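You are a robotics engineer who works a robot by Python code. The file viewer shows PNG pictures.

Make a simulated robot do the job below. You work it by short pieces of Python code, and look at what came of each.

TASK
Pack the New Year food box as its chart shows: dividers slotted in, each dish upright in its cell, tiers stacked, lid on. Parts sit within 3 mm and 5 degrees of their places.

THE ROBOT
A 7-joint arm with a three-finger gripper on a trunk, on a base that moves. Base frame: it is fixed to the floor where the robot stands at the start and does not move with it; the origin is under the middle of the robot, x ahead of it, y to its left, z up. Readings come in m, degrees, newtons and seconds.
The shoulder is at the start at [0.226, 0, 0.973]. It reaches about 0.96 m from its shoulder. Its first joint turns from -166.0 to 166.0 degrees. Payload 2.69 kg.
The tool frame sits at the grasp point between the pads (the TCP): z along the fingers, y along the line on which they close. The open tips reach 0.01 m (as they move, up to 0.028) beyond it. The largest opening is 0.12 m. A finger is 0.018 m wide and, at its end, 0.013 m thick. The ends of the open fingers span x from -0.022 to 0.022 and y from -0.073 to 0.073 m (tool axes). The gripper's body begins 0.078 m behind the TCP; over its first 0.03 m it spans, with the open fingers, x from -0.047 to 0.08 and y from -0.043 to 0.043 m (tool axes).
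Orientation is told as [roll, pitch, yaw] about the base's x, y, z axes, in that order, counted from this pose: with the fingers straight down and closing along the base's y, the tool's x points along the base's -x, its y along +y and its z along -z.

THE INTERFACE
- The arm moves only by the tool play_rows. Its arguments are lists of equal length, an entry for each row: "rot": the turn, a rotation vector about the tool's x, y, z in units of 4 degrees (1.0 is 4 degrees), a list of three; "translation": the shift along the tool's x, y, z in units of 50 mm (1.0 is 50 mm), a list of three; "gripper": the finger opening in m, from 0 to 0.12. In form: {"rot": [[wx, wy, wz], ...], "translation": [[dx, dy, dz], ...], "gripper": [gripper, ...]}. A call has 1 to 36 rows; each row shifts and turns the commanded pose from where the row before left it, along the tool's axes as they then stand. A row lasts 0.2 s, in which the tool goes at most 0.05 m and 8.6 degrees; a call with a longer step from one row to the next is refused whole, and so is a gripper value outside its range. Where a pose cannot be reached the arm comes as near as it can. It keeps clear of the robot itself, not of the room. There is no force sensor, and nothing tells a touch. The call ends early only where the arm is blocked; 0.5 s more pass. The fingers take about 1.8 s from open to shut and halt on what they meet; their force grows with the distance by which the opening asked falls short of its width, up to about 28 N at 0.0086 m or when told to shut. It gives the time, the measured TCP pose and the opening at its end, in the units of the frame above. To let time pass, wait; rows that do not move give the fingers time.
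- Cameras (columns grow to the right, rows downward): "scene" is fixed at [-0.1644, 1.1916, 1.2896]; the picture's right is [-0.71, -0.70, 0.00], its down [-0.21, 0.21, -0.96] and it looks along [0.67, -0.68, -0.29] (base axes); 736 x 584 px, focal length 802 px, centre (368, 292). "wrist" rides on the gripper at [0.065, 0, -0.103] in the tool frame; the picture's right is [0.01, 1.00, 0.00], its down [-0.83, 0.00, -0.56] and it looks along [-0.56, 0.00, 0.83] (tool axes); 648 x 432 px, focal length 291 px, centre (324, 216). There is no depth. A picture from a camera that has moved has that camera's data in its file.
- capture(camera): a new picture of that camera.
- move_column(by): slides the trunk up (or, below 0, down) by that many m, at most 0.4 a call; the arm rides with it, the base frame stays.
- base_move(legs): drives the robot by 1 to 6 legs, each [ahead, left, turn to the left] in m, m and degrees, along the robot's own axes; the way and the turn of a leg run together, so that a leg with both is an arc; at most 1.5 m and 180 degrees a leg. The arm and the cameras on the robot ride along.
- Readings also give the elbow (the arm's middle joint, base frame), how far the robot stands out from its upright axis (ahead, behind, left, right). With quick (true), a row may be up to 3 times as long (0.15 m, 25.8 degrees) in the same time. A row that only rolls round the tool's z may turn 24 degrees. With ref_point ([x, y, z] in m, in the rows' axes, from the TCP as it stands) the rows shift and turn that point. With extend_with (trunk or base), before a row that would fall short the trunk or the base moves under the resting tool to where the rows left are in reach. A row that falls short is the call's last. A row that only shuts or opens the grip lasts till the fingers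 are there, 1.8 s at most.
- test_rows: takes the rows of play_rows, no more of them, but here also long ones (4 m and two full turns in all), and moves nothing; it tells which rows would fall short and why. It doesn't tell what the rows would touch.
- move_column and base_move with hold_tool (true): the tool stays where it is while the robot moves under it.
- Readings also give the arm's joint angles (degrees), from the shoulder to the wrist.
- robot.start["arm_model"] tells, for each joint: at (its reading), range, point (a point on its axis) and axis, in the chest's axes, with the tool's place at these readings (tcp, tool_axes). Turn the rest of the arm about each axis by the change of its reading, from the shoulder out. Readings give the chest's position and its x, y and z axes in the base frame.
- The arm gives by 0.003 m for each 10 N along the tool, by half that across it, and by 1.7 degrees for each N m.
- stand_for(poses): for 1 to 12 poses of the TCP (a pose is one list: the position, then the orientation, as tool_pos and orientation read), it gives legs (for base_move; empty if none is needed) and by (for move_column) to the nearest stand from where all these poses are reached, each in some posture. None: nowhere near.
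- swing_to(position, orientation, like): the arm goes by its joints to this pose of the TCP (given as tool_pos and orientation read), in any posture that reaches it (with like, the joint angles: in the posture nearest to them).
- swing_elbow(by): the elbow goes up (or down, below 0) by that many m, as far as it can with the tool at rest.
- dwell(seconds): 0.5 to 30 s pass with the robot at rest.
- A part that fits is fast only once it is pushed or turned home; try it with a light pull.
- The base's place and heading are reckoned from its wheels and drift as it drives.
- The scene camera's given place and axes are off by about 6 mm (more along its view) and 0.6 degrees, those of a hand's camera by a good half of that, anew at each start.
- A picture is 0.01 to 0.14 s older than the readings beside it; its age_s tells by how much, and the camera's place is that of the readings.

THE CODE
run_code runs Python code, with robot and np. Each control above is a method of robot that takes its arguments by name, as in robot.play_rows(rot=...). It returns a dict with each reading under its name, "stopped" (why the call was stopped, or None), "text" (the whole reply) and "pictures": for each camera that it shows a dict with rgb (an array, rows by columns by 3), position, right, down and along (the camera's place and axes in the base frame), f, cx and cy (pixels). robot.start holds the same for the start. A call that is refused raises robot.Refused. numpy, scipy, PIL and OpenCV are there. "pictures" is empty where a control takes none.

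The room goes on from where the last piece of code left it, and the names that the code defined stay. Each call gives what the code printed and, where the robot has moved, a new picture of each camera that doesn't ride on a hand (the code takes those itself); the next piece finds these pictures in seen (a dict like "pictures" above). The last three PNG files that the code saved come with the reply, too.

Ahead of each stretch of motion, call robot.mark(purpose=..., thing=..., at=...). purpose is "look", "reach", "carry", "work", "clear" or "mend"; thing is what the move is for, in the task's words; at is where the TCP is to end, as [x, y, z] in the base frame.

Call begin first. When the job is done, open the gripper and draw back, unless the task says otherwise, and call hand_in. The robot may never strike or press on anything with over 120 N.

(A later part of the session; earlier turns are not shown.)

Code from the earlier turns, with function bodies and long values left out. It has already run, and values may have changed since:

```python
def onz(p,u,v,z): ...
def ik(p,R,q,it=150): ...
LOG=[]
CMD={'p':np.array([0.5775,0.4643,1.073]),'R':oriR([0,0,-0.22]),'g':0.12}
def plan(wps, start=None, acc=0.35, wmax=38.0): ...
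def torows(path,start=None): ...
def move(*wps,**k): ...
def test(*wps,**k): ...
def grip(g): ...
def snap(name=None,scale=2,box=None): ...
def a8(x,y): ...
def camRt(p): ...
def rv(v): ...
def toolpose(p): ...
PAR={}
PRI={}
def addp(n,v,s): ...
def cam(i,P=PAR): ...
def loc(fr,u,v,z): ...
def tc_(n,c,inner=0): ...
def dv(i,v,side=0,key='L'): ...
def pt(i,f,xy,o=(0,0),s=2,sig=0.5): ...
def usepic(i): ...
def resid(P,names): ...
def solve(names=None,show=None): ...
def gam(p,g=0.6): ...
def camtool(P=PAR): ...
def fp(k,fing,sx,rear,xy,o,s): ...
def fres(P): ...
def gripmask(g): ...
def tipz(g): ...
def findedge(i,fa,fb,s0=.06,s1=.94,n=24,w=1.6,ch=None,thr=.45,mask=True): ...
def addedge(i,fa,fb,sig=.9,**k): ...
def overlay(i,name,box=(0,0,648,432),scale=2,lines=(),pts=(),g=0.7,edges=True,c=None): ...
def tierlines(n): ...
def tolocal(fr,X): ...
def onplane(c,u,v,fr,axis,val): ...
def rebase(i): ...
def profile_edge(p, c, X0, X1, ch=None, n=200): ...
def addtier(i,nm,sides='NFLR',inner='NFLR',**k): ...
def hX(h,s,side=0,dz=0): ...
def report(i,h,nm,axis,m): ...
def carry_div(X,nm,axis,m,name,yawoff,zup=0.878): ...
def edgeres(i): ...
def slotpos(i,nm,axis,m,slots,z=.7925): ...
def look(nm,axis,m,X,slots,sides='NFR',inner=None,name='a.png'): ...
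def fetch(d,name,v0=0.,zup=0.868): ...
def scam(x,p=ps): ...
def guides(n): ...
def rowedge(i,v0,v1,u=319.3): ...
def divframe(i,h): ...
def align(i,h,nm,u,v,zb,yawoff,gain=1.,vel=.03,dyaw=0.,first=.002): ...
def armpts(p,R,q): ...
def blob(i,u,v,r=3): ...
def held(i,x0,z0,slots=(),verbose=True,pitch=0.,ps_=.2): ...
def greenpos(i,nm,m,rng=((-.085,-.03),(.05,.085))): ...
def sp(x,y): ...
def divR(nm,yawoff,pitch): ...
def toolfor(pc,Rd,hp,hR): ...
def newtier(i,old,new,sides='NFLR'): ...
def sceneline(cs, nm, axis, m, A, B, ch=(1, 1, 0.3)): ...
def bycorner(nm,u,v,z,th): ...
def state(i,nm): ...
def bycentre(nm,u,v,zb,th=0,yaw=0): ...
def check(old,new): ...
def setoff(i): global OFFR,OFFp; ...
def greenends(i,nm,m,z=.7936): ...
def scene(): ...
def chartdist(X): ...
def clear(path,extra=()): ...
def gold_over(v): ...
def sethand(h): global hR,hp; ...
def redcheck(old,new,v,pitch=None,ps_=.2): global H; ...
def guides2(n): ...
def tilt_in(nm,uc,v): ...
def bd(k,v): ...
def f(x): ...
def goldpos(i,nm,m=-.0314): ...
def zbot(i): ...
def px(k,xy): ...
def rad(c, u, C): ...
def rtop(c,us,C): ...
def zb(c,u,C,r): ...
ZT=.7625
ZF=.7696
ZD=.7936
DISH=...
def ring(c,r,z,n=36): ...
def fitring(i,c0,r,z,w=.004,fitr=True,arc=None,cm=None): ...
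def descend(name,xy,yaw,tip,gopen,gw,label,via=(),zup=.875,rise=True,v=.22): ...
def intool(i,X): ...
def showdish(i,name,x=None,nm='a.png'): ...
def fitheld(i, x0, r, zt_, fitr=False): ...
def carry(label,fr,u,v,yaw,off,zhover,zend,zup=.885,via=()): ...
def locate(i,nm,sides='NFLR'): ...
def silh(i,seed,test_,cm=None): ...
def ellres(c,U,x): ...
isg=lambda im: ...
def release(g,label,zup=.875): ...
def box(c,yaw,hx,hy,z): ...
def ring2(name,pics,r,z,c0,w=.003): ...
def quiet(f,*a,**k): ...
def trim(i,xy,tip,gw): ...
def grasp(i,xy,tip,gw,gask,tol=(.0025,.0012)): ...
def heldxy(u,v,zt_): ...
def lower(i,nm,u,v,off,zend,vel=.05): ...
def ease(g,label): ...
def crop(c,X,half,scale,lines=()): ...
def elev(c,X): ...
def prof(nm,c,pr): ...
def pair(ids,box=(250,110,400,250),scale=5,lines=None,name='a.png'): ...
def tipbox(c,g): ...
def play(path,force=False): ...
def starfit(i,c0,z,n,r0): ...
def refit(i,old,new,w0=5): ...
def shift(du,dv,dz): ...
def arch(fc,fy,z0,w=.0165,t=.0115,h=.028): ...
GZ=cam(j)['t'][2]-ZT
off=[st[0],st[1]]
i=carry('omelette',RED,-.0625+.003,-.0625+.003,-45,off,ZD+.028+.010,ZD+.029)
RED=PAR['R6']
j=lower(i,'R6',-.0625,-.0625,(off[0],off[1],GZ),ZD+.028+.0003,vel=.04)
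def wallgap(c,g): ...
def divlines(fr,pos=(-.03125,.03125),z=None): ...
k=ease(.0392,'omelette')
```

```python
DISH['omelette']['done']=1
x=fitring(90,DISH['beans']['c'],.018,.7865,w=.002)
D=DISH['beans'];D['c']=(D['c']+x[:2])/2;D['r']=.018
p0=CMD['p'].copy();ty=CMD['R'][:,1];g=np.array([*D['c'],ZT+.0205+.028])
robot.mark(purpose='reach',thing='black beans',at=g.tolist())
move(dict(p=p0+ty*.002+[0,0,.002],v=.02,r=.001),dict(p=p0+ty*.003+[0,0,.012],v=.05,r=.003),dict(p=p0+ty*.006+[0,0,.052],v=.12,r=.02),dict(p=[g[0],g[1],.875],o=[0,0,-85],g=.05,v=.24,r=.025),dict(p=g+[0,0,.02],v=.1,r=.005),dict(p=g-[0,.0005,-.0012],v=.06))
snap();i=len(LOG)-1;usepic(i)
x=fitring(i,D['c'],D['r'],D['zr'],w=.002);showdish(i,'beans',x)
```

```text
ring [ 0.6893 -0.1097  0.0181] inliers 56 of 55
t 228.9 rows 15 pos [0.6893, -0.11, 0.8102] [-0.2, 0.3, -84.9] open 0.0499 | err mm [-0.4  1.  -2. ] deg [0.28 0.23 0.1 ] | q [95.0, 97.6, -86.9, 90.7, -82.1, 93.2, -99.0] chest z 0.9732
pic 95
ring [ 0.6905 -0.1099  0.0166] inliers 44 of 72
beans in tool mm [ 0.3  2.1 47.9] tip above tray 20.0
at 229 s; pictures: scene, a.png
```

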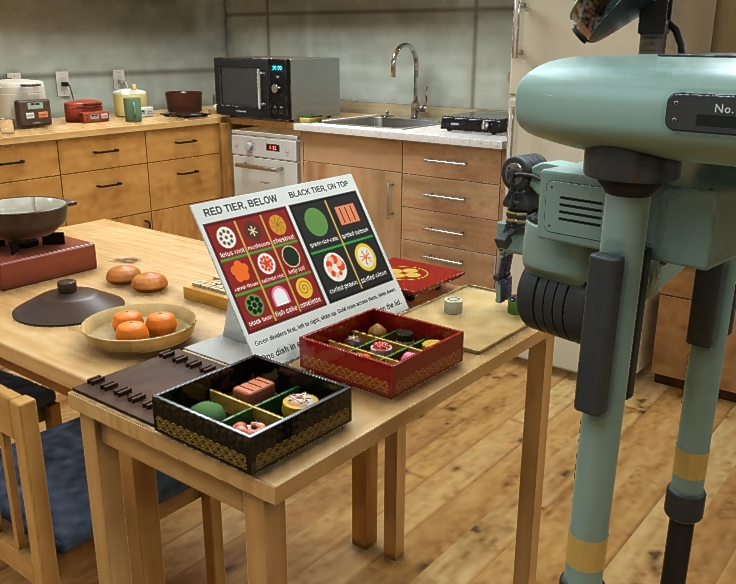

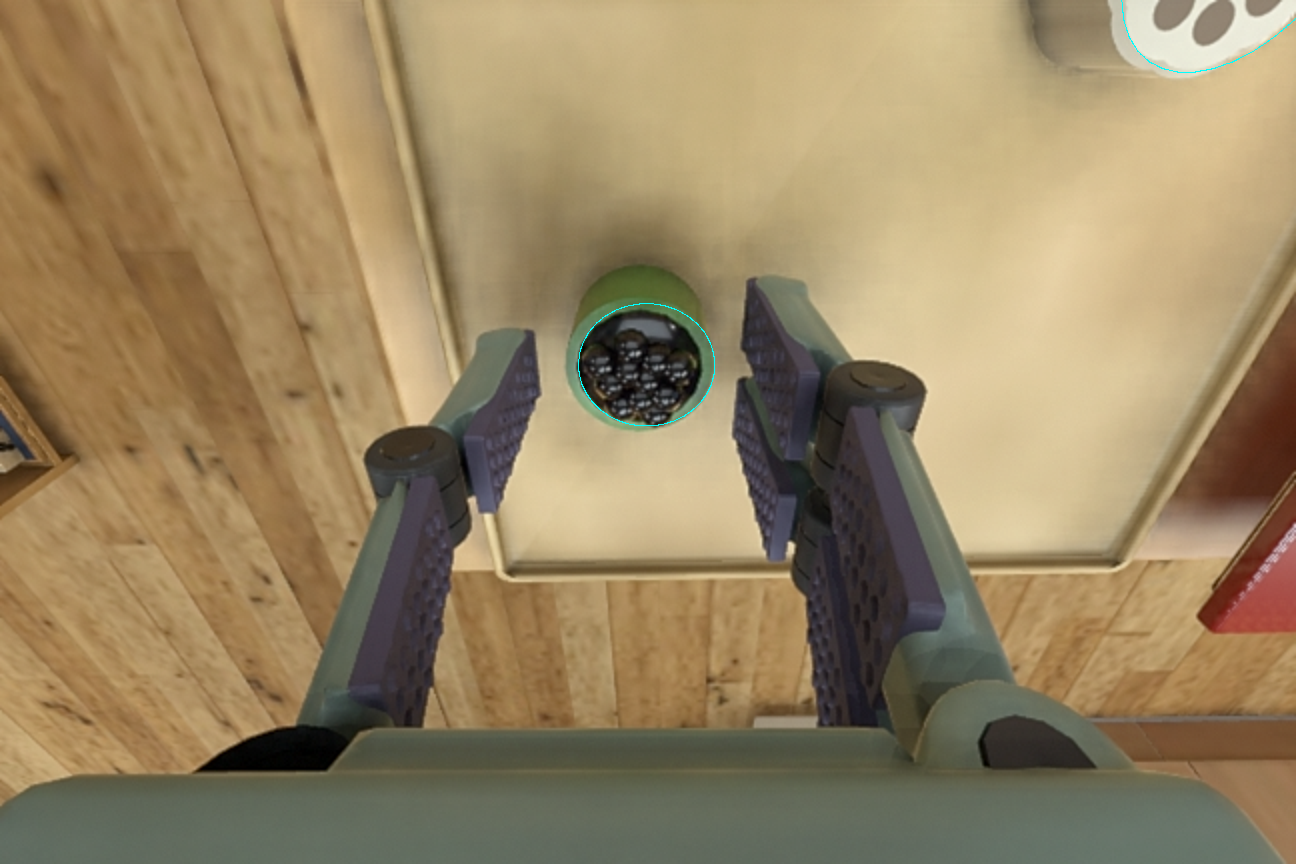

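```python
z0=cam(i)['t'][2]
grip(.033);snap();j=len(LOG)-1;usepic(j);GZ=(z0+cam(j)['t'][2])/2-ZT;print('GZ',GZ,cam(j)['t'][2]-z0)
xh=fitheld(j,[0.0003,0.0003],.018,GZ-.0245,fitr=True)
pair([i,j],name='b.png')
```

```text
t 229.7 rows 1 pos [0.6892, -0.1099, 0.8106] [-0.1, 0.3, -84.9] open 0.0356 | err mm [-0.5  1.1 -1.6] deg [0.29 0.13 0.1 ] | q [95.1, 97.6, -86.9, 90.8, -82.1, 93.2, -99.0] chest z 0.9732
pic 96
GZ 0.04812128663770787 0.0003568303439459575
ring [0.0006 0.0003 0.0151] inliers 65 of 72
at 230 s; pictures: scene, b.png
```

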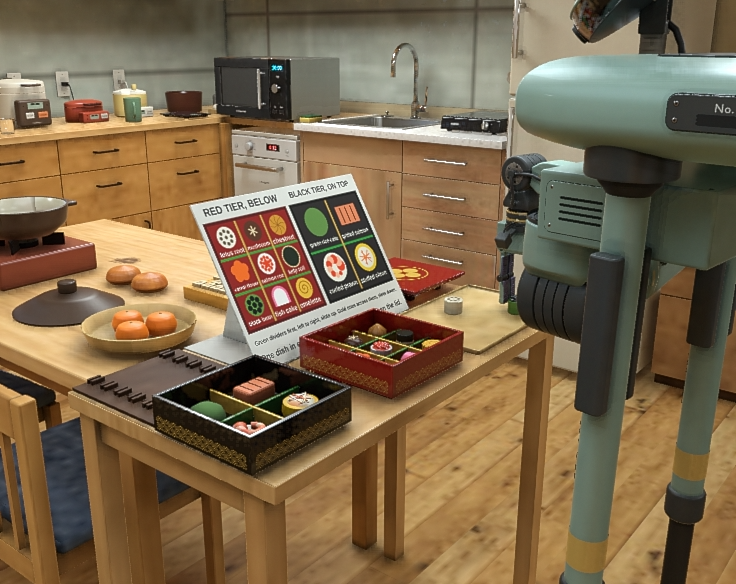

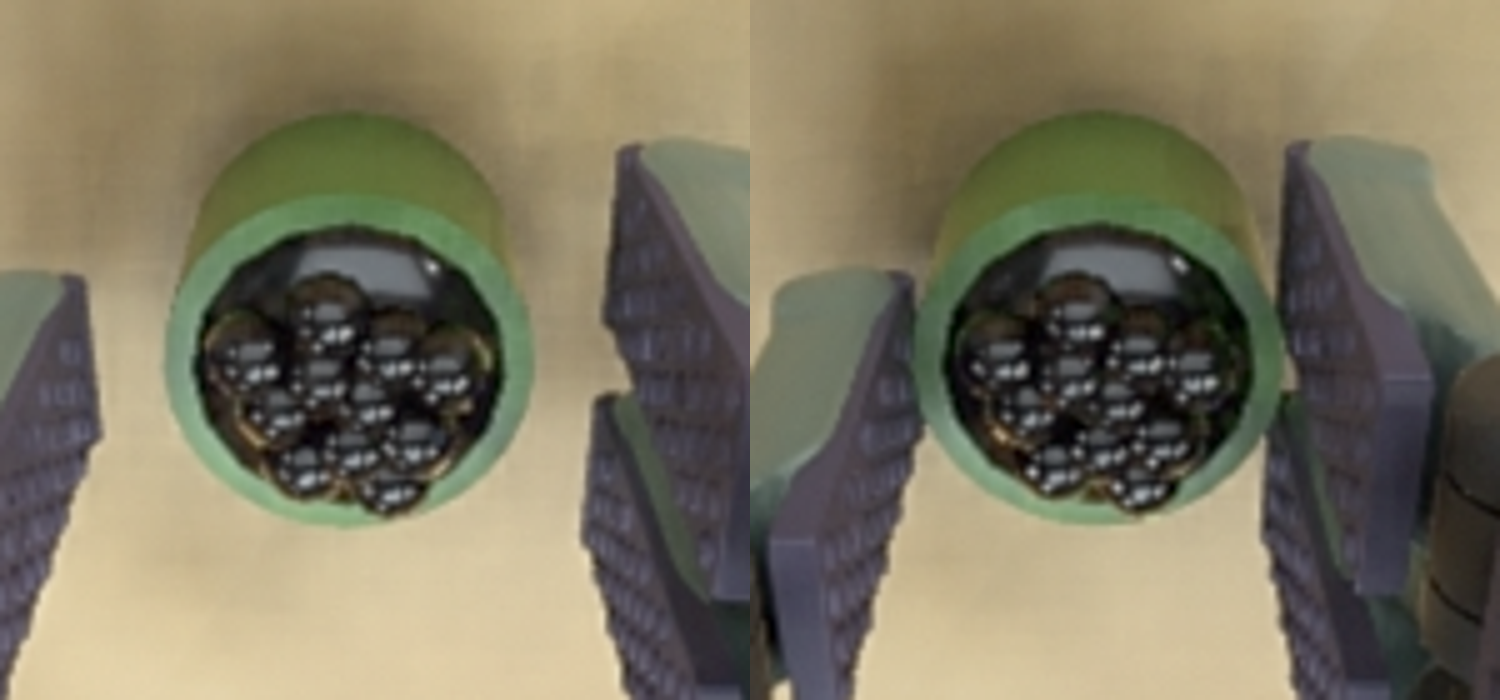

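```python
off=[.0006,.0003]
RED=(PAR['R4']+PAR['R5']+PAR['R6'])/3
i=carry('black beans',RED,-.0625+.005,.0625-.001,-90,off,ZD+.028+.010,ZD+.029)
refit(i,'R6','R7')
RED=PAR['R7'];wallgap(cam(i),LOG[i]['open'])
overlay(i,'a.png',lines=tierlines('R7')+ring(loc(PAR['R7'],-.0625,.0625,0),.018,cam(i)['t'][2]-GZ+.0245),g=.8,edges=True)
pair([j,i],name='c.png')
```

```text
t 233.9 rows 19 pos [0.6312, 0.3344, 0.8328] [-0.2, 0.3, -84.9] open 0.0356 | err mm [-0.4  0.3  0.3] deg [0.28 0.23 0.25] | q [67.8, 105.3, -76.7, 139.4, -69.8, 86.6, -22.4] chest z 0.9735
pic 97
rms 1.27
rms 0.38
rms 0.34
rms 0.38
7 -0.41 | 7 0.52 | 11 -0.63 | 22 0.29 | 26 0.31 | 26 -0.33 | 
R7 [0.6944 0.278  5.1322] moved [-1.1  1.8  0. ] [ 0.     -0.      0.0002  0.0162 -0.0055 -0.0032]
gap to walls [ 2.7  2.7 51.1  7.1]
at 234 s; pictures: scene, a.png, c.png
```

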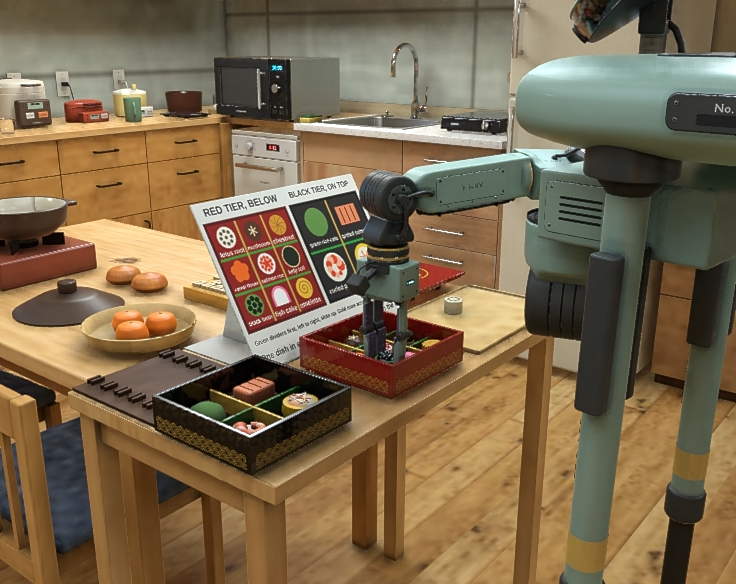

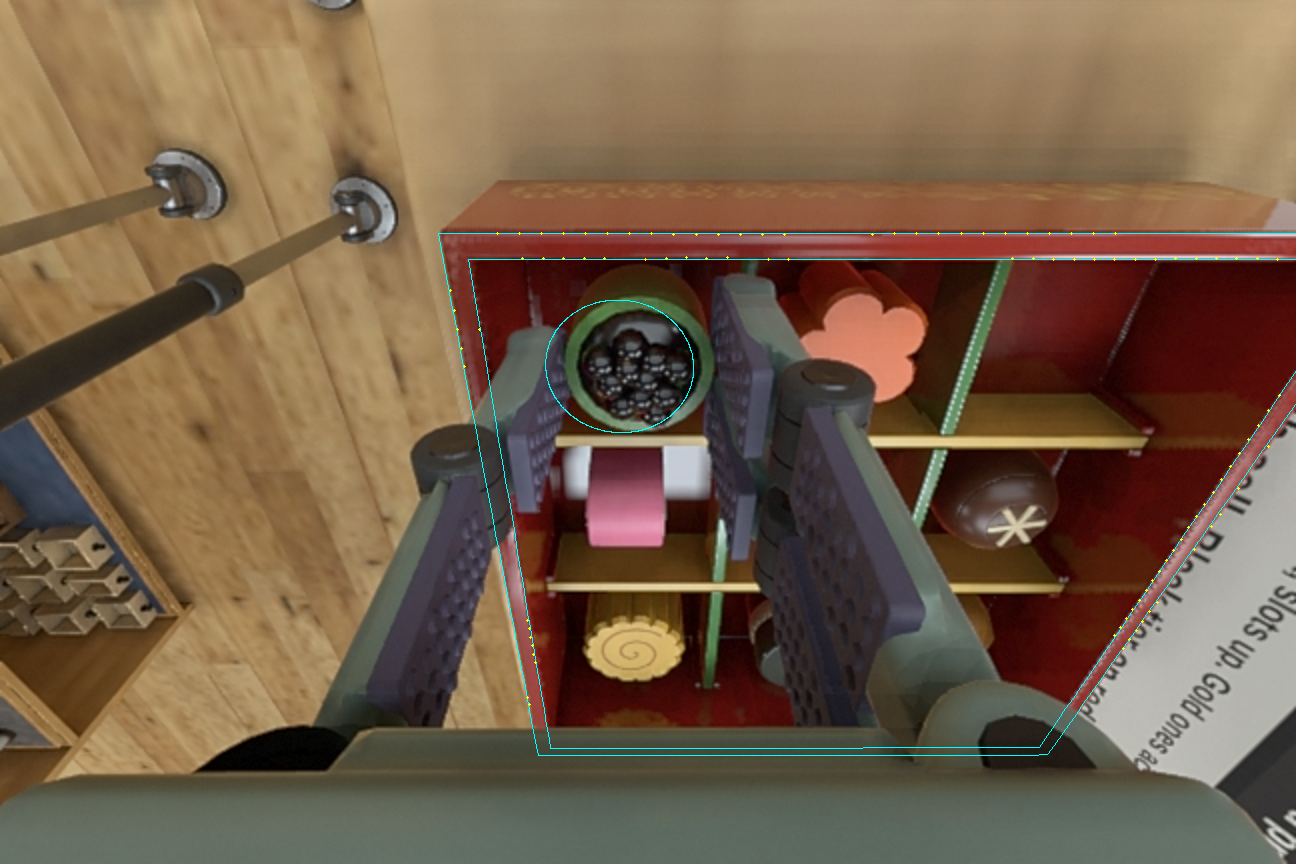

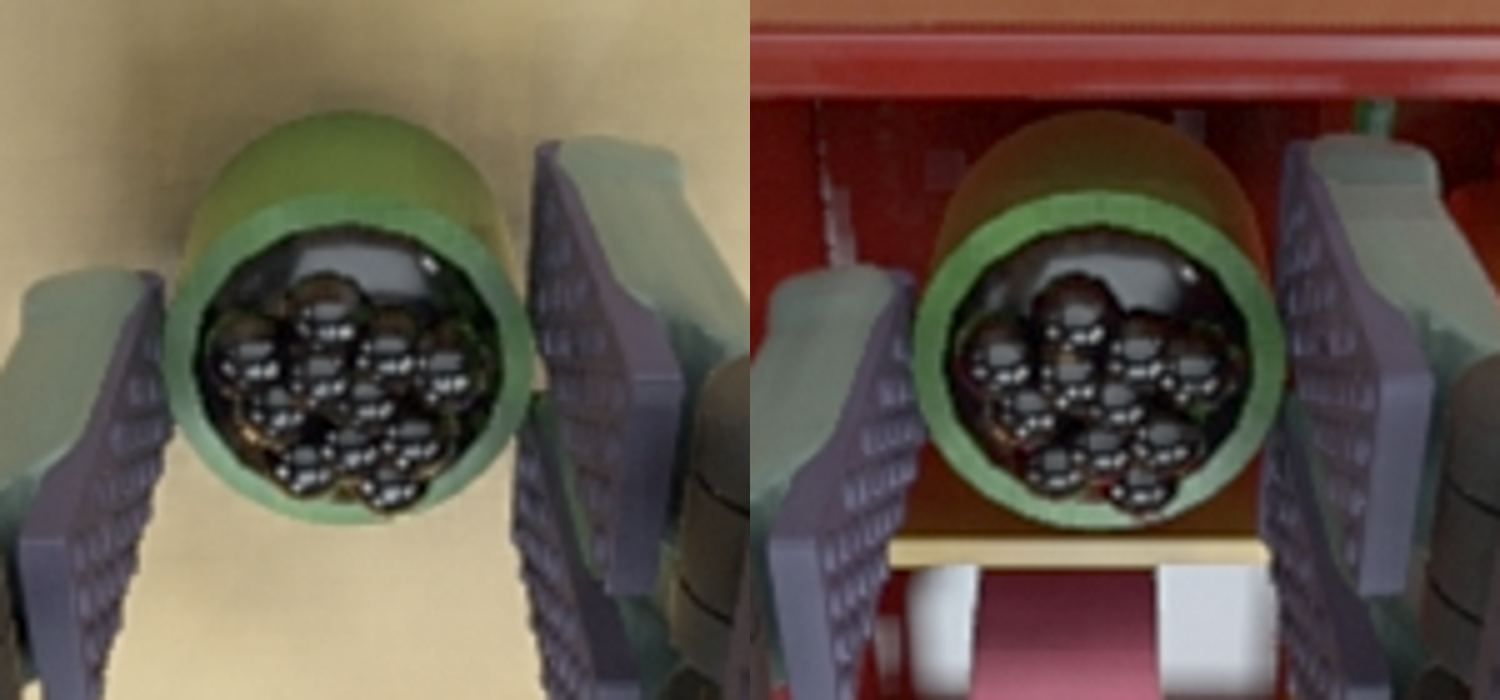

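```python
j=lower(i,'R7',-.0625+.0014,.0625-.0007,(off[0],off[1],GZ),ZD+.028+.0008,vel=.04)
wallgap(cam(j),LOG[j]['open'])
overlay(j,'a.png',box=(174,60,474,300),scale=4,lines=tipbox(cam(j),LOG[j]['open'])+tierlines('R7'),g=.7,edges=False)
```

```text
dish off its place mm [3.3 1.4]
t 234.9 rows 3 pos [0.6292, 0.3338, 0.8251] [-0.1, 0.3, -85.0] open 0.0356 | err mm [0.1 1.1 3.3] deg [0.29 0.13 0.15] | q [68.2, 104.8, -78.0, 140.2, -71.3, 85.9, -22.2] chest z 0.9735
pic 98
rms 0.71
rms 0.52
c98 [ 0.0012 -0.0005 -0.0002  0.0225  0.0172  0.0102] +- [0.0002 0.0001 0.0002 0.078  0.0748 0.0649]
5 -0.02 | 5 0.5 | 11 -0.78 | 19 0.39 | 13 0.01 | 17 -0.08 | 
dish off mm [ 2.2 -0.7] base above floor 6.5 tips above dividers 2.6
gap to walls [ 1.5  1.6 53.2  9.2]
at 235 s; pictures: scene, a.png
```

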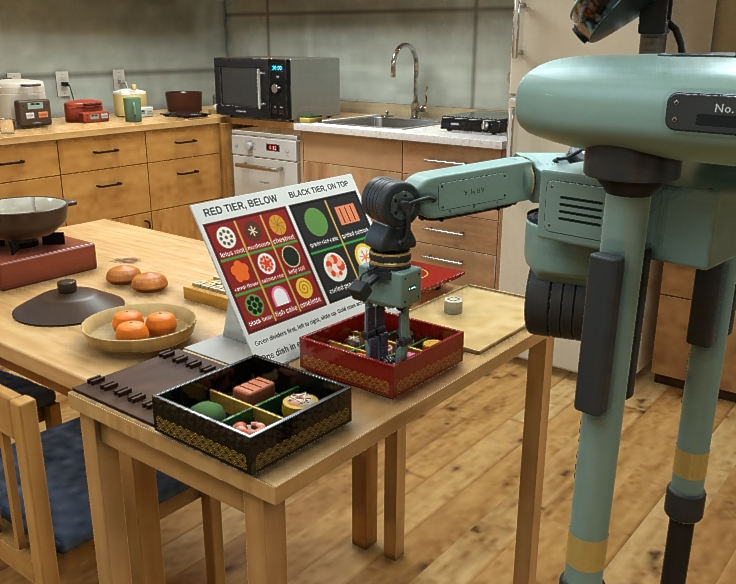

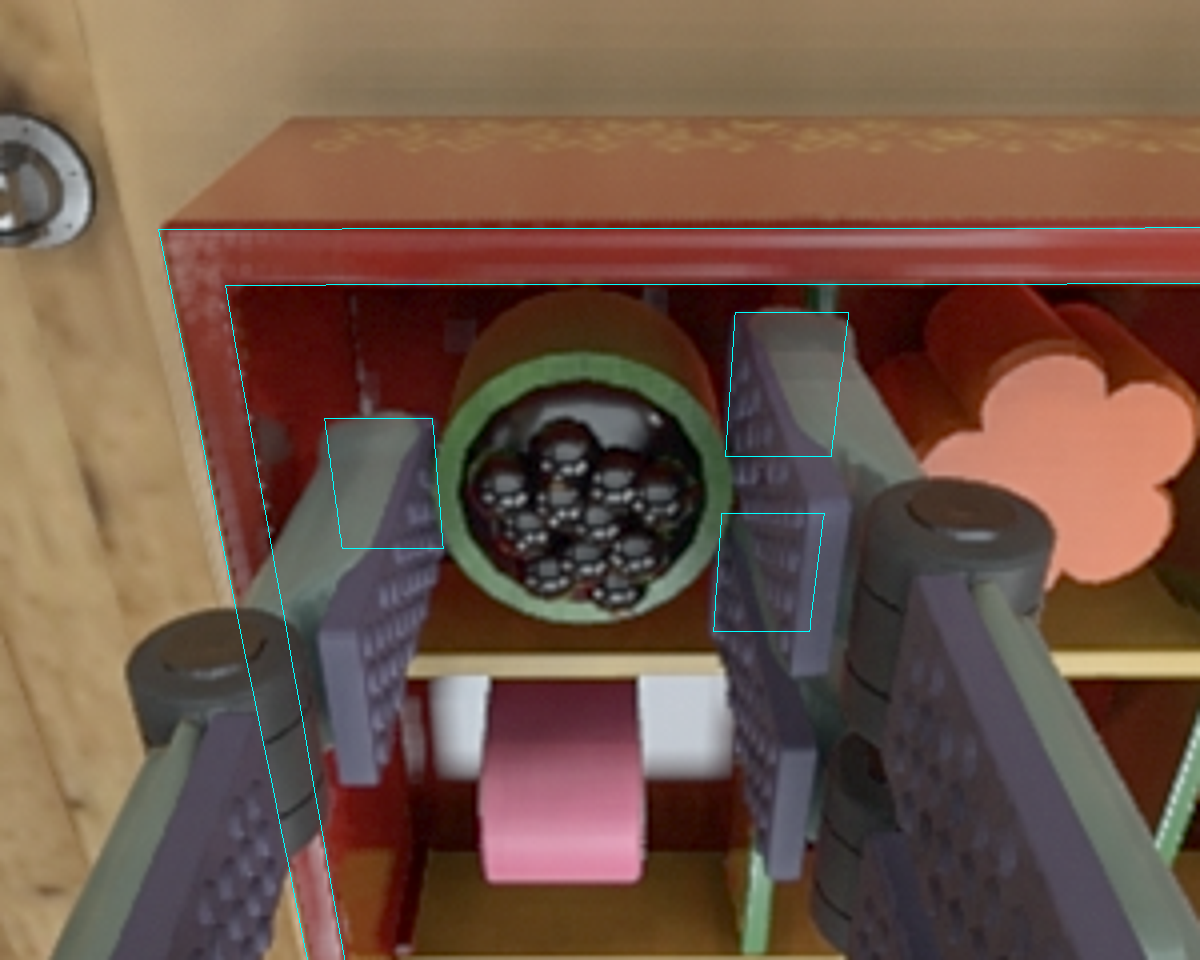

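```python
shift(-.0018,.0005,.0018)
snap();j=len(LOG)-1;usepic(j);locate(j,'R7');c=cam(j);print((tolocal(RED,c['t']+c['R']@[off[0],off[1],GZ])-[-.0625,.0625,ZF])*1000);wallgap(c,LOG[j]['open'])
k=ease(.0365,'black beans');locate(k,'R7');print('tips',cam(k)['t'][2]-.028-ZD);wallgap(cam(k),LOG[k]['open'])
x=fitring(k,loc(RED,-.0605,.0625,0)[:2],.0151,ZF+.0245,w=.003);print((tolocal(RED,[x[0],x[1],0])-[-.0625,.0625,0])*1000)
overlay(k,'a.png',box=(174,60,474,300),scale=4,lines=tierlines('R7')+ring(loc(RED,-.0625,.0625,0)[:2],.018,ZF+.0245),g=.7,edges=False)
```

```text
t 235.4 rows 1 pos [0.6281, 0.3319, 0.8252] [-0.1, 0.3, -84.9] open 0.0356 | err mm [ 0.9 -1.1  1.6] deg [0.29 0.13 0.25] | q [68.3, 104.9, -77.7, 140.5, -71.0, 86.0, -22.0] chest z 0.9734
pic 99
rms 1.13
rms 0.67
c99 [ 0.0007  0.0008  0.0004  0.0068 -0.106  -0.3281] +- [0.0003 0.0001 0.0003 0.0763 0.1075 0.091 ]
10 0.05 | 14 -0.59 | 20 0.49 | 22 0.08 | 19 -0.02 | 
[ 2.374  -0.5685  8.0184]
gap to walls [ 0.2  0.3 52.6  8.6]
t 236.3 rows 1 pos [0.6269, 0.3325, 0.8254] [-0.1, 0.3, -84.9] open 0.0364 | err mm [-0.3 -0.5  1.8] deg [0.29 0.13 0.25] | q [68.4, 104.8, -77.7, 140.6, -71.0, 85.9, -22.0] chest z 0.9735
pic 100
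rms 1.24
rms 1.21
c100 [-0.0003  0.0005 -0.0004 -0.0059 -0.0212 -0.7515] +- [0.0002 0.0001 0.0002 0.0769 0.0758 0.0837]
8 0.06 | 8 1.33 | 16 -0.6 | 20 0.21 | 21 -0.14 | 
tips 0.0033884249727257343
gap to walls [-2.6 -2.3 53.   9. ]
ring [0.6265 0.3343 0.0165] inliers 40 of 72
[-0.0424 -0.3463  0.    ]
at 236 s; pictures: scene, a.png
```

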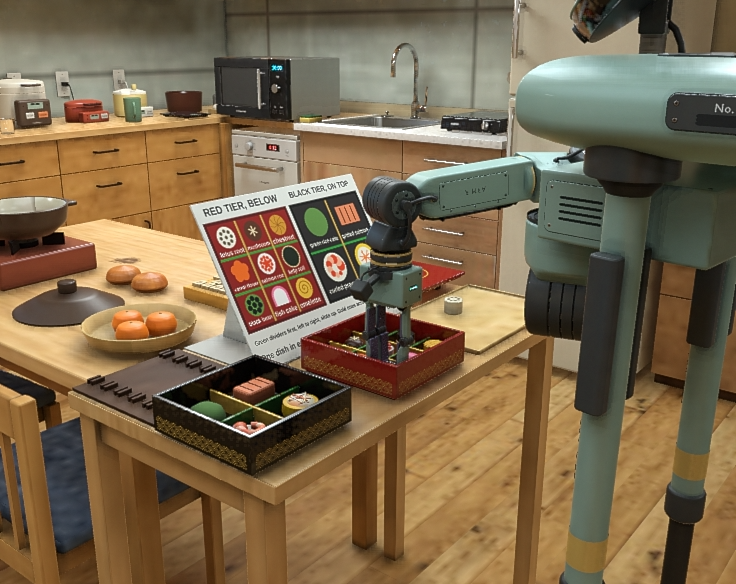

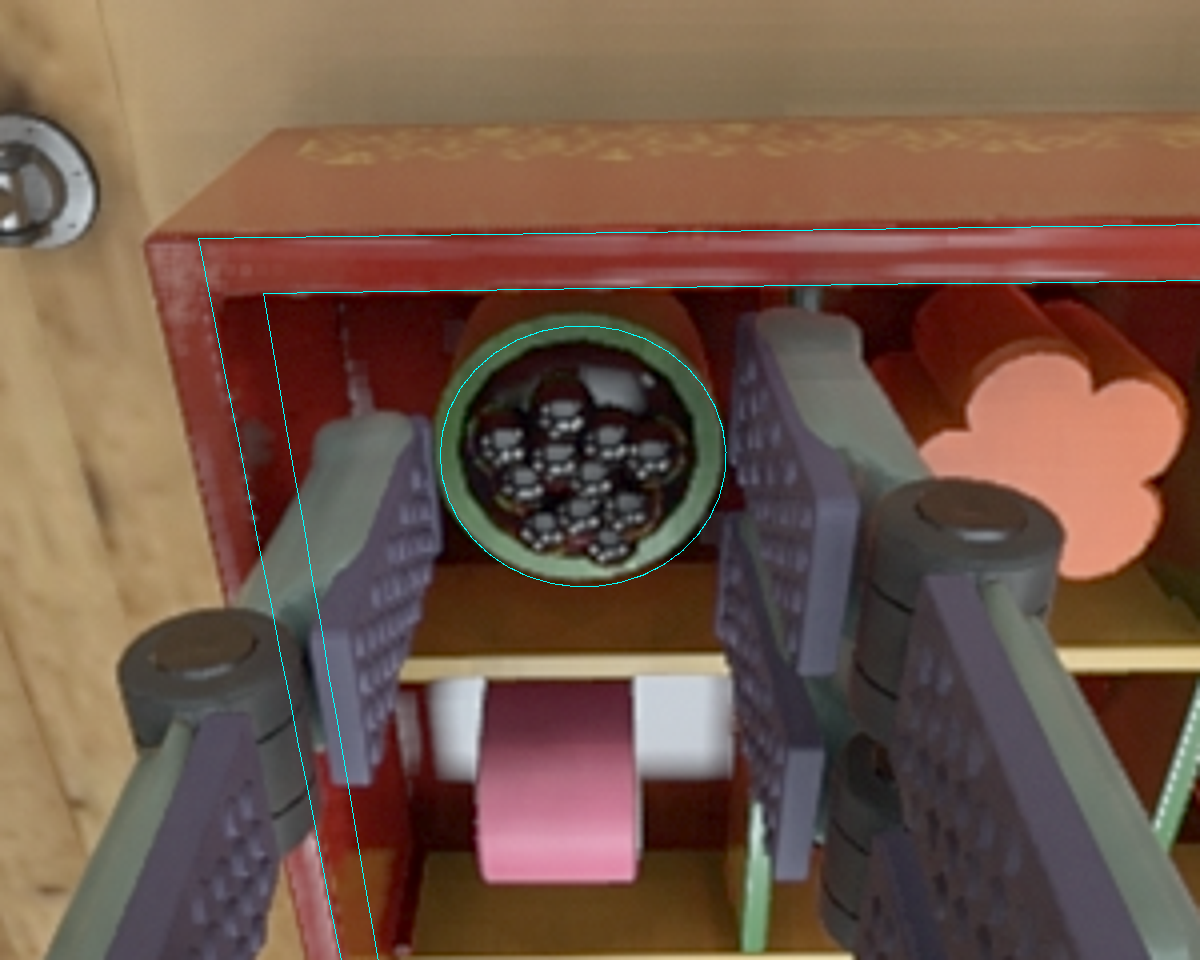

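```python
PAR['R7g']=PAR['R7']+np.array([-.003,0,.9]);PRI['R7g']=PAR['R7g'].copy() if isinstance(PRI,dict) and 'R7' in PRI and np.ndim(PRI['R7'])==1 else PRI.get('R7')
refit(k,'R7g','R8',w0=7)
RED=PAR['R8'];wallgap(cam(k),LOG[k]['open'])
c=cam(k);x0=onz(c,174+580/4,60+452/4,ZF+.0245)
x=fitring(k,x0[:2],.018,ZF+.0245,w=.001);print((tolocal(RED,[x[0],x[1],0])-[-.0625,.0625,0])*1000)
overlay(k,'a.png',lines=tierlines('R8')+divlines(RED)+ring(loc(RED,-.0625,.0625,0)[:2],.018,ZF+.0245),g=.7,edges=True)
```

```text
rms 1.35
rms 0.36
rms 0.37
rms 0.38
5 -0.05 | 8 0.21 | 16 -0.61 | 19 0.44 | 21 0.16 | 23 -0.15 | 
R8 [0.6903 0.2778 6.0548] moved [-1.1 -0.1  0. ] [ 0.      0.     -0.0002  0.0335  0.0262  0.0006]
gap to walls [ 2.7  3.  52.8  8.9]
ring [0.626  0.3354 0.0181] inliers 59 of 59
[4.6584 1.4803 0.    ]
at 236 s; pictures: a.png
```

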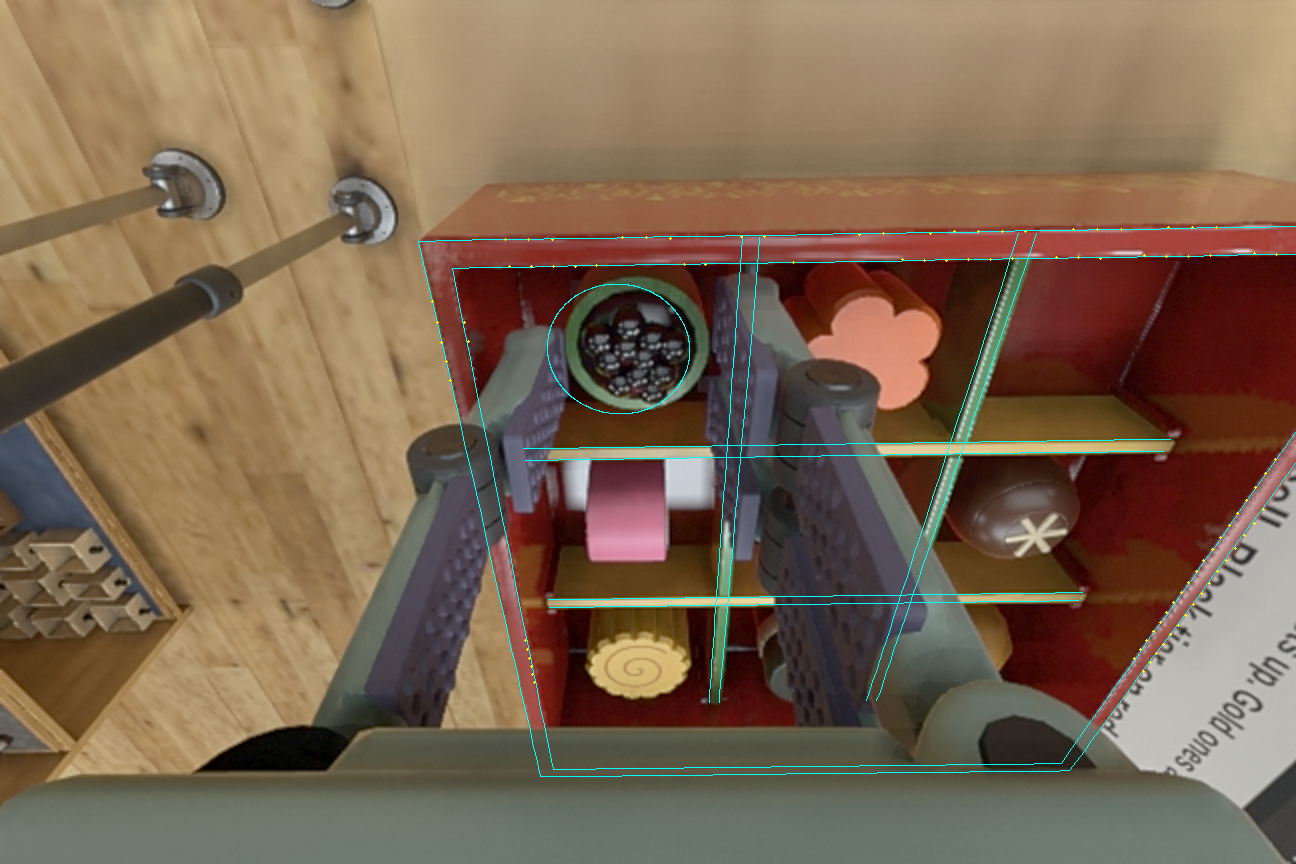

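```python
eu=loc(RED,1,0,0)-loc(RED,0,0,0);ev=loc(RED,0,1,0)-loc(RED,0,0,0)
p0=CMD['p'].copy();Rc_=CMD['R'];d=-eu*.0048-ev*.0014
robot.mark(purpose='mend',thing='black beans',at=(p0+d).tolist())
dz=np.array([0,0,-.0012])
play([(p0,Rc_,.026),(p0+dz,Rc_,.026),(p0+dz+d*.15,Rc_,.026),(p0+dz+d*.6,Rc_,.026),(p0+dz+d,Rc_,.026)])
snap();k=len(LOG)-1;usepic(k);refit(k,'R8','R9');RED=PAR['R9'];print(cam(k)['t'])
x=fitring(k,loc(RED,-.0615,.0625,0)[:2],.018,ZF+.0245,w=.0015);print((tolocal(RED,[x[0],x[1],0])-[-.0625,.0625,0])*1000)
overlay(k,'a.png',box=(174,60,474,300),scale=4,lines=tierlines('R9')+ring(loc(RED,-.0625,.0625,0)[:2],.018,ZF+.0245),g=.7,edges=False)
```

```text
t 238.3 rows 5 pos [0.6222, 0.3309, 0.8235] [0.0, 0.1, -84.9] open 0.0279 | err mm [-0.4 -0.2  1.1] deg [0.1  0.01 0.25] | q [69.1, 104.8, -77.4, 141.5, -71.0, 85.9, -21.8] chest z 0.9735
pic 101
rms 1.86
rms 0.36
rms 0.39
rms 0.41
6 -0.36 | 5 0.03 | 13 0.33 | 13 -0.19 | 25 0.09 | 25 -0.09 | 
R9 [0.6925 0.2796 7.0169] moved [2.4 1.5 0. ] [-0.     -0.      0.0006 -0.0533 -0.0432 -0.012 ]
[0.6215 0.3309 0.8246]
ring [0.6214 0.3337 0.0181] inliers 40 of 40
[-1.4615 -0.083   0.    ]
at 238 s; pictures: scene, a.png
```

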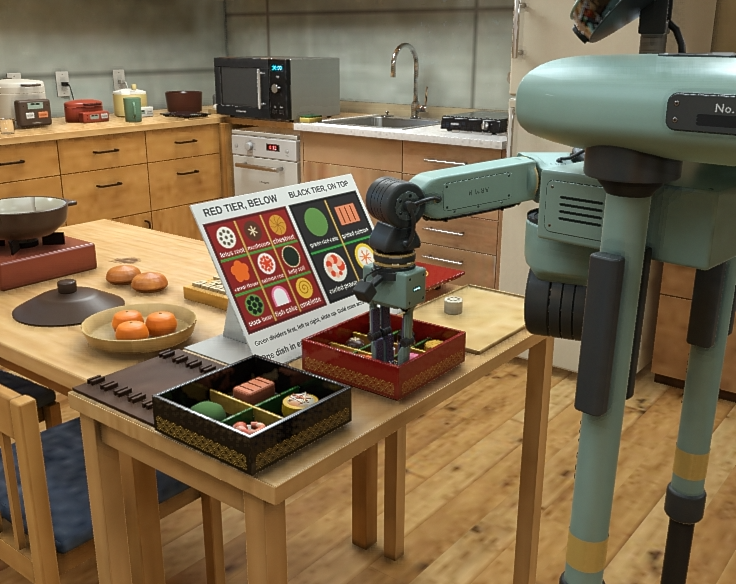

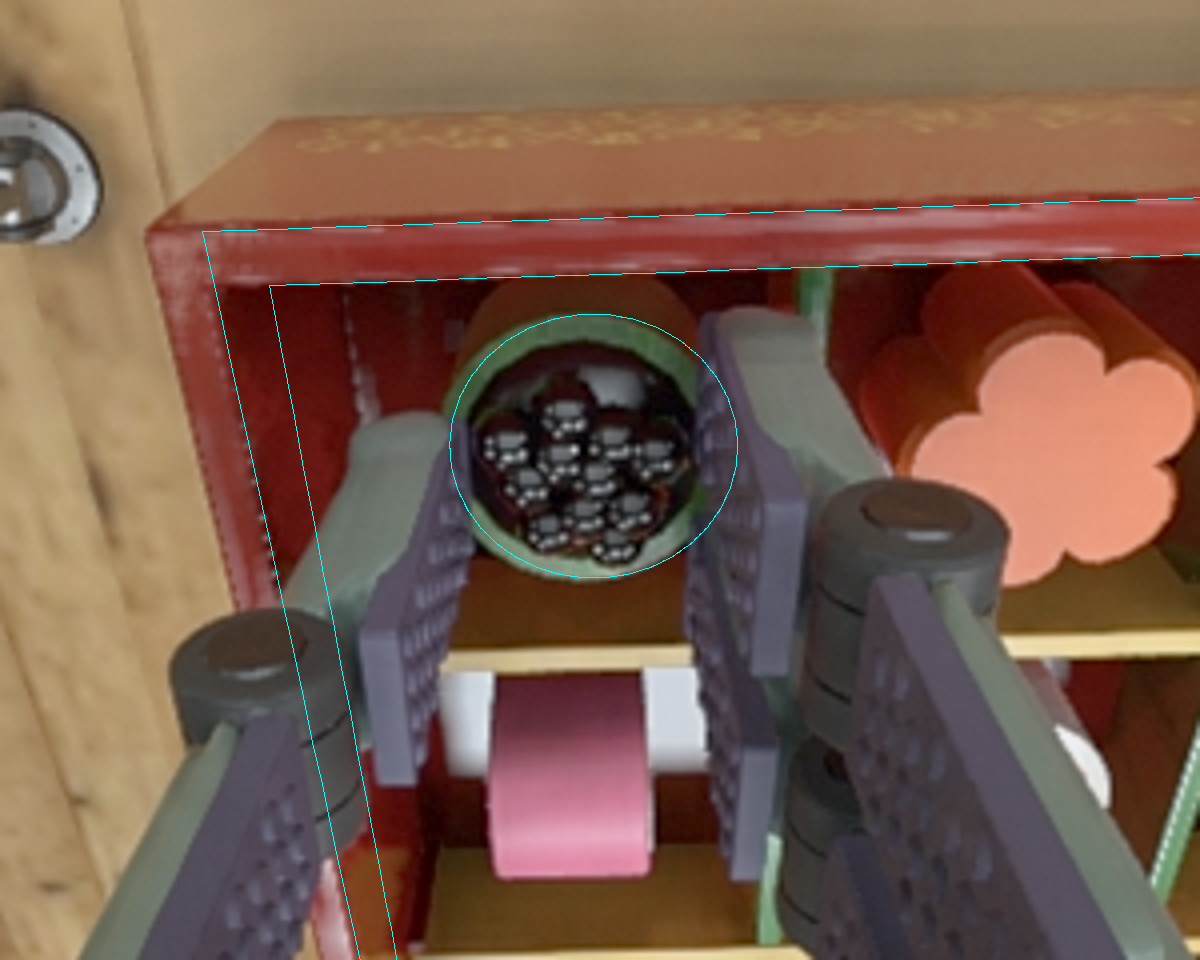

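```python
PAR['R7g']=PAR['R8']+np.array([-.0035,.0003,1.0])
refit(k,'R7g','R9b',w0=4)
RED=PAR['R9b'];wallgap(cam(k),LOG[k]['open'])
x=fitring(k,x[:2],.018,ZF+.0245,w=.001);print((tolocal(RED,[x[0],x[1],0])-[-.0625,.0625,0])*1000)
overlay(k,'a.png',lines=tierlines('R9b')+divlines(RED)+ring(loc(RED,-.0625,.0625,0)[:2],.018,ZF+.0245),g=.7,edges=True)
```

```text
rms 0.39
rms 0.42
rms 0.42
rms 0.42
5 0.5 | 7 -0.82 | 10 -0.6 | 21 0.34 | 26 0.08 | 25 -0.09 | 
R9b [0.6872 0.2789 7.0883] moved [0.5 0.7 0. ] [-0.     -0.      0.0007 -0.0288 -0.0204 -0.0013]
gap to walls [ 5.4  6.1 54.7 10.8]
ring [0.6214 0.3337 0.0181] inliers 40 of 40
[ 3.9361 -0.0431  0.    ]
at 238 s; pictures: a.png
```

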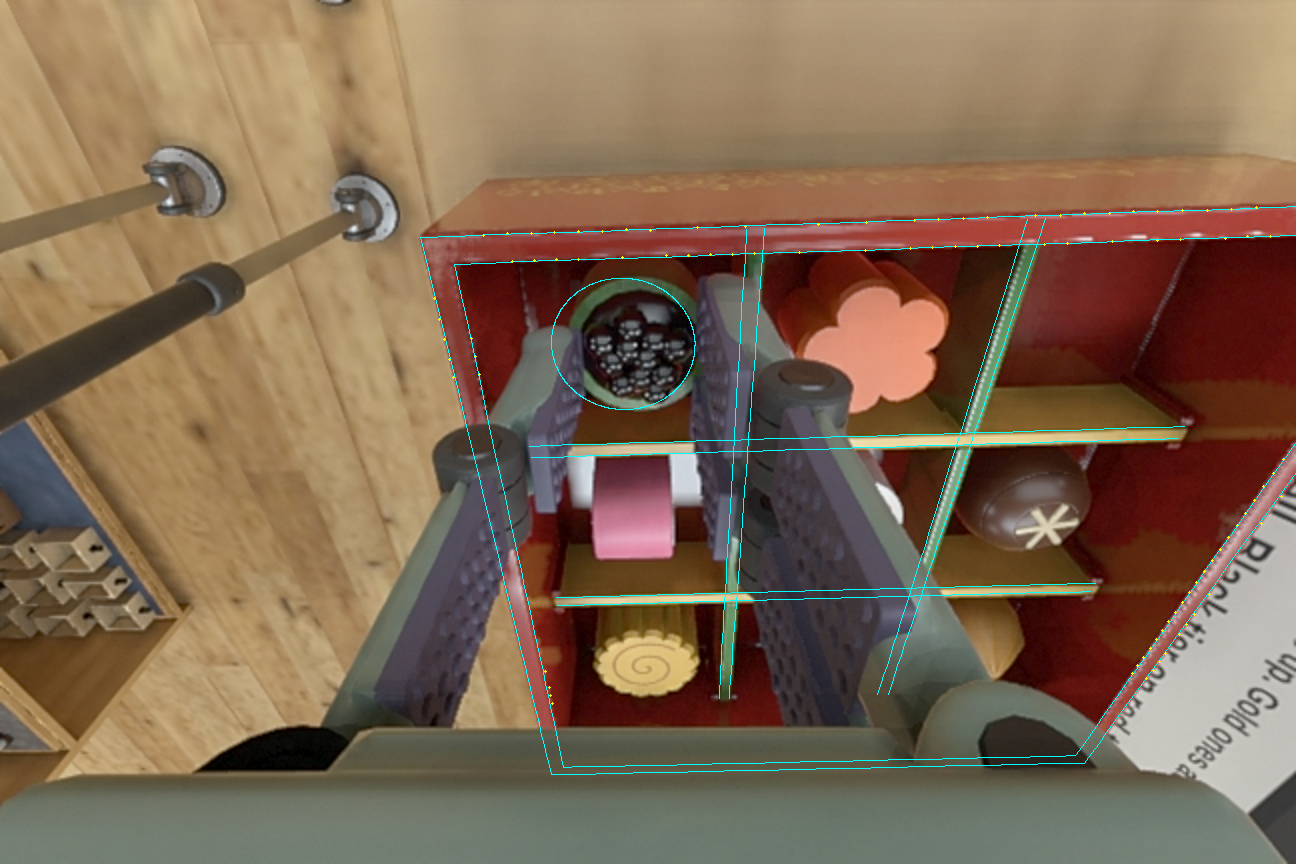

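```python
eu=loc(RED,1,0,0)-loc(RED,0,0,0)
p0=CMD['p'].copy();d=-eu*.0038;dz=np.array([0,0,.0026])
robot.mark(purpose='mend',thing='black beans',at=(p0+d+dz).tolist())
play([(p0+dz,Rc_,.026),(p0+dz+d*.2,Rc_,.026),(p0+dz+d*.65,Rc_,.026),(p0+dz+d,Rc_,.026)])
snap();k=len(LOG)-1;usepic(k);refit(k,'R9b','R10',w0=4);RED=PAR['R10'];print(cam(k)['t']);wallgap(cam(k),LOG[k]['open'])
x=fitring(k,onz(cam(k),174+583/4,60+450/4,ZF+.0245)[:2],.018,ZF+.0245,w=.001);print((tolocal(RED,[x[0],x[1],0])-[-.0625,.0625,0])*1000)
overlay(k,'a.png',box=(174,60,474,300),scale=4,lines=tierlines('R10')+ring(loc(RED,-.0625,.0625,0)[:2],.018,ZF+.0245),g=.7,edges=False)
```

```text
t 239.5 rows 4 pos [0.619, 0.3302, 0.8263] [0.0, 0.1, -84.9] open 0.0259 | err mm [ 0.1 -0.5  1.3] deg [0.1  0.01 0.25] | q [69.4, 104.9, -76.8, 141.8, -70.5, 86.1, -21.7] chest z 0.9735
pic 102
rms 0.45
rms 0.36
rms 0.39
rms 0.36
5 -0.39 | 6 0.23 | 11 -0.55 | 20 0.34 | 21 0.16 | 26 -0.13 | 
R10 [0.6865 0.2791 6.9704] moved [-0.7  0.3  0. ] [ 0.     -0.      0.0008  0.0113 -0.0298  0.0018]
[0.619  0.3309 0.8266]
gap to walls [ 4.6  5.2 54.8 10.8]
ring [0.6203 0.3341 0.018 ] inliers 38 of 38
[3.5248 0.1022 0.    ]
at 240 s; pictures: scene, a.png
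```

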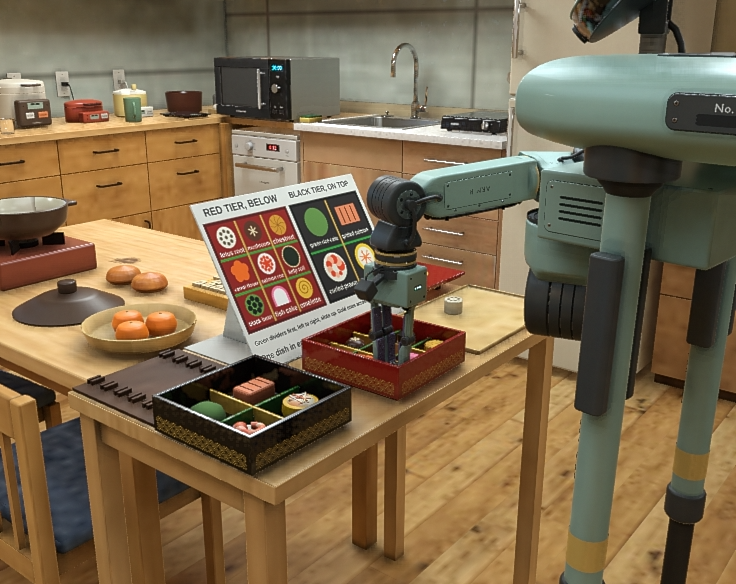

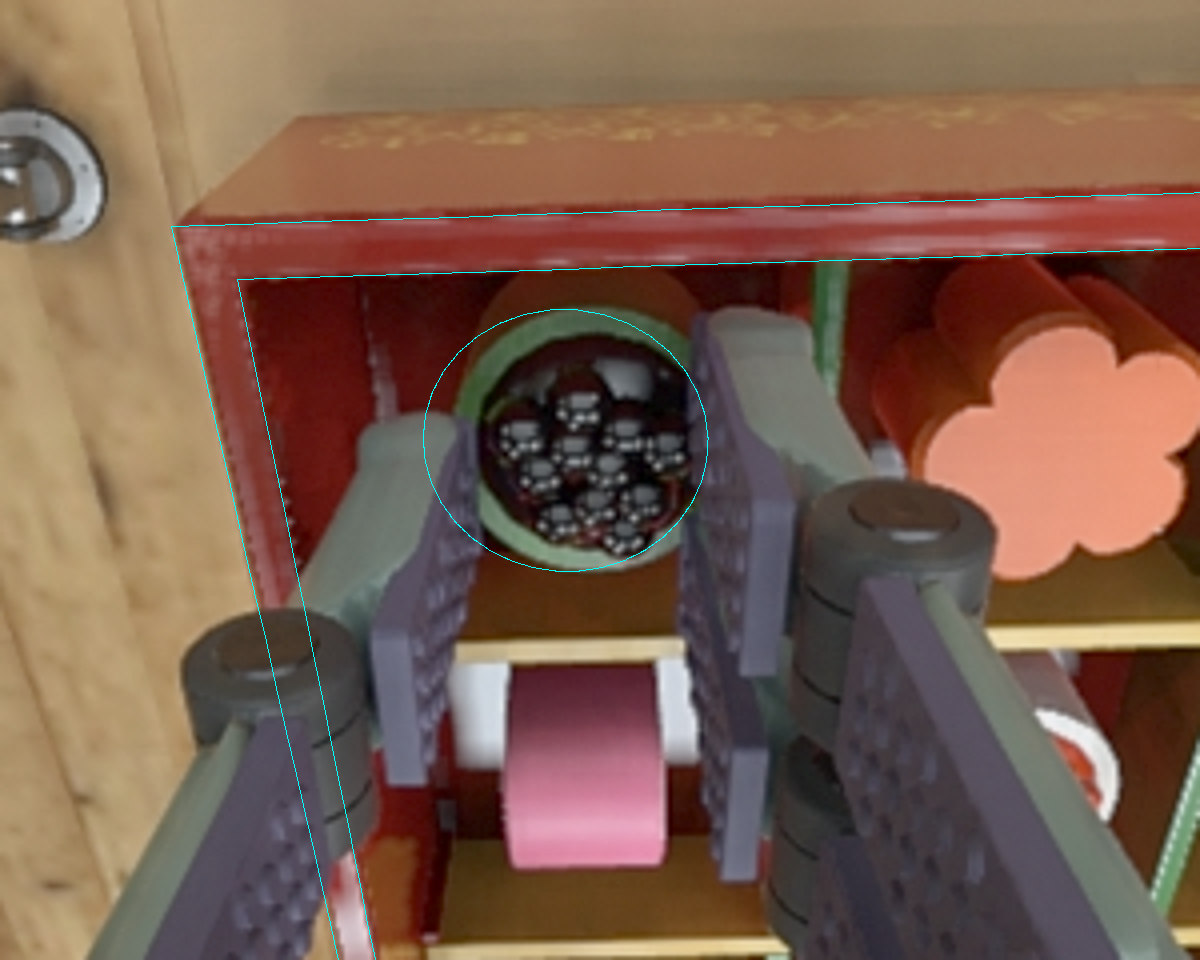

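```python
eu=loc(RED,1,0,0)-loc(RED,0,0,0)
p0=CMD['p'].copy();d=-eu*.0026;dz=np.array([0,0,-.0025])
robot.mark(purpose='mend',thing='black beans',at=(p0+d+dz).tolist())
play([(p0+dz*.7,Rc_,.026),(p0+dz,Rc_,.026),(p0+dz+d*.45,Rc_,.026),(p0+dz+d,Rc_,.026)])
snap();k=len(LOG)-1;usepic(k);refit(k,'R10','R11',w0=3);RED=PAR['R11'];print(cam(k)['t']);wallgap(cam(k),LOG[k]['open'])
x=fitring(k,onz(cam(k),174+590/4,60+450/4,ZF+.0245)[:2],.018,ZF+.0245,w=.0015);print((tolocal(RED,[x[0],x[1],0])-[-.0625,.0625,0])*1000)
overlay(k,'a.png',box=(174,60,474,300),scale=4,lines=tierlines('R11')+ring(loc(RED,-.0625,.0625,0)[:2],.018,ZF+.0245),g=.7,edges=False)
```

```text
t 240.5 rows 4 pos [0.617, 0.3312, 0.8262] [0.3, 0.2, -85.0] open 0.0261 | err mm [0.7 0.9 3.7] deg [ 0.23 -0.28  0.15] | q [69.6, 104.9, -76.8, 142.3, -70.7, 85.9, -21.4] chest z 0.9735
pic 103
rms 0.38
rms 0.38
rms 0.36
rms 0.34
7 -0.37 | 7 0.3 | 12 -0.55 | 21 0.34 | 24 0.09 | 22 -0.11 | 
R11 [0.6863 0.2797 7.0131] moved [-0.1  0.5  0. ] [ 0.     -0.      0.0005  0.0008 -0.0244 -0.0009]
[0.6172 0.3314 0.826 ]
gap to walls [ 2.9  3.5 54.5 10.6]
ring [0.619  0.3349 0.0181] inliers 37 of 37
[2.37  0.499 0.   ]
at 241 s; pictures: scene, a.png
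```

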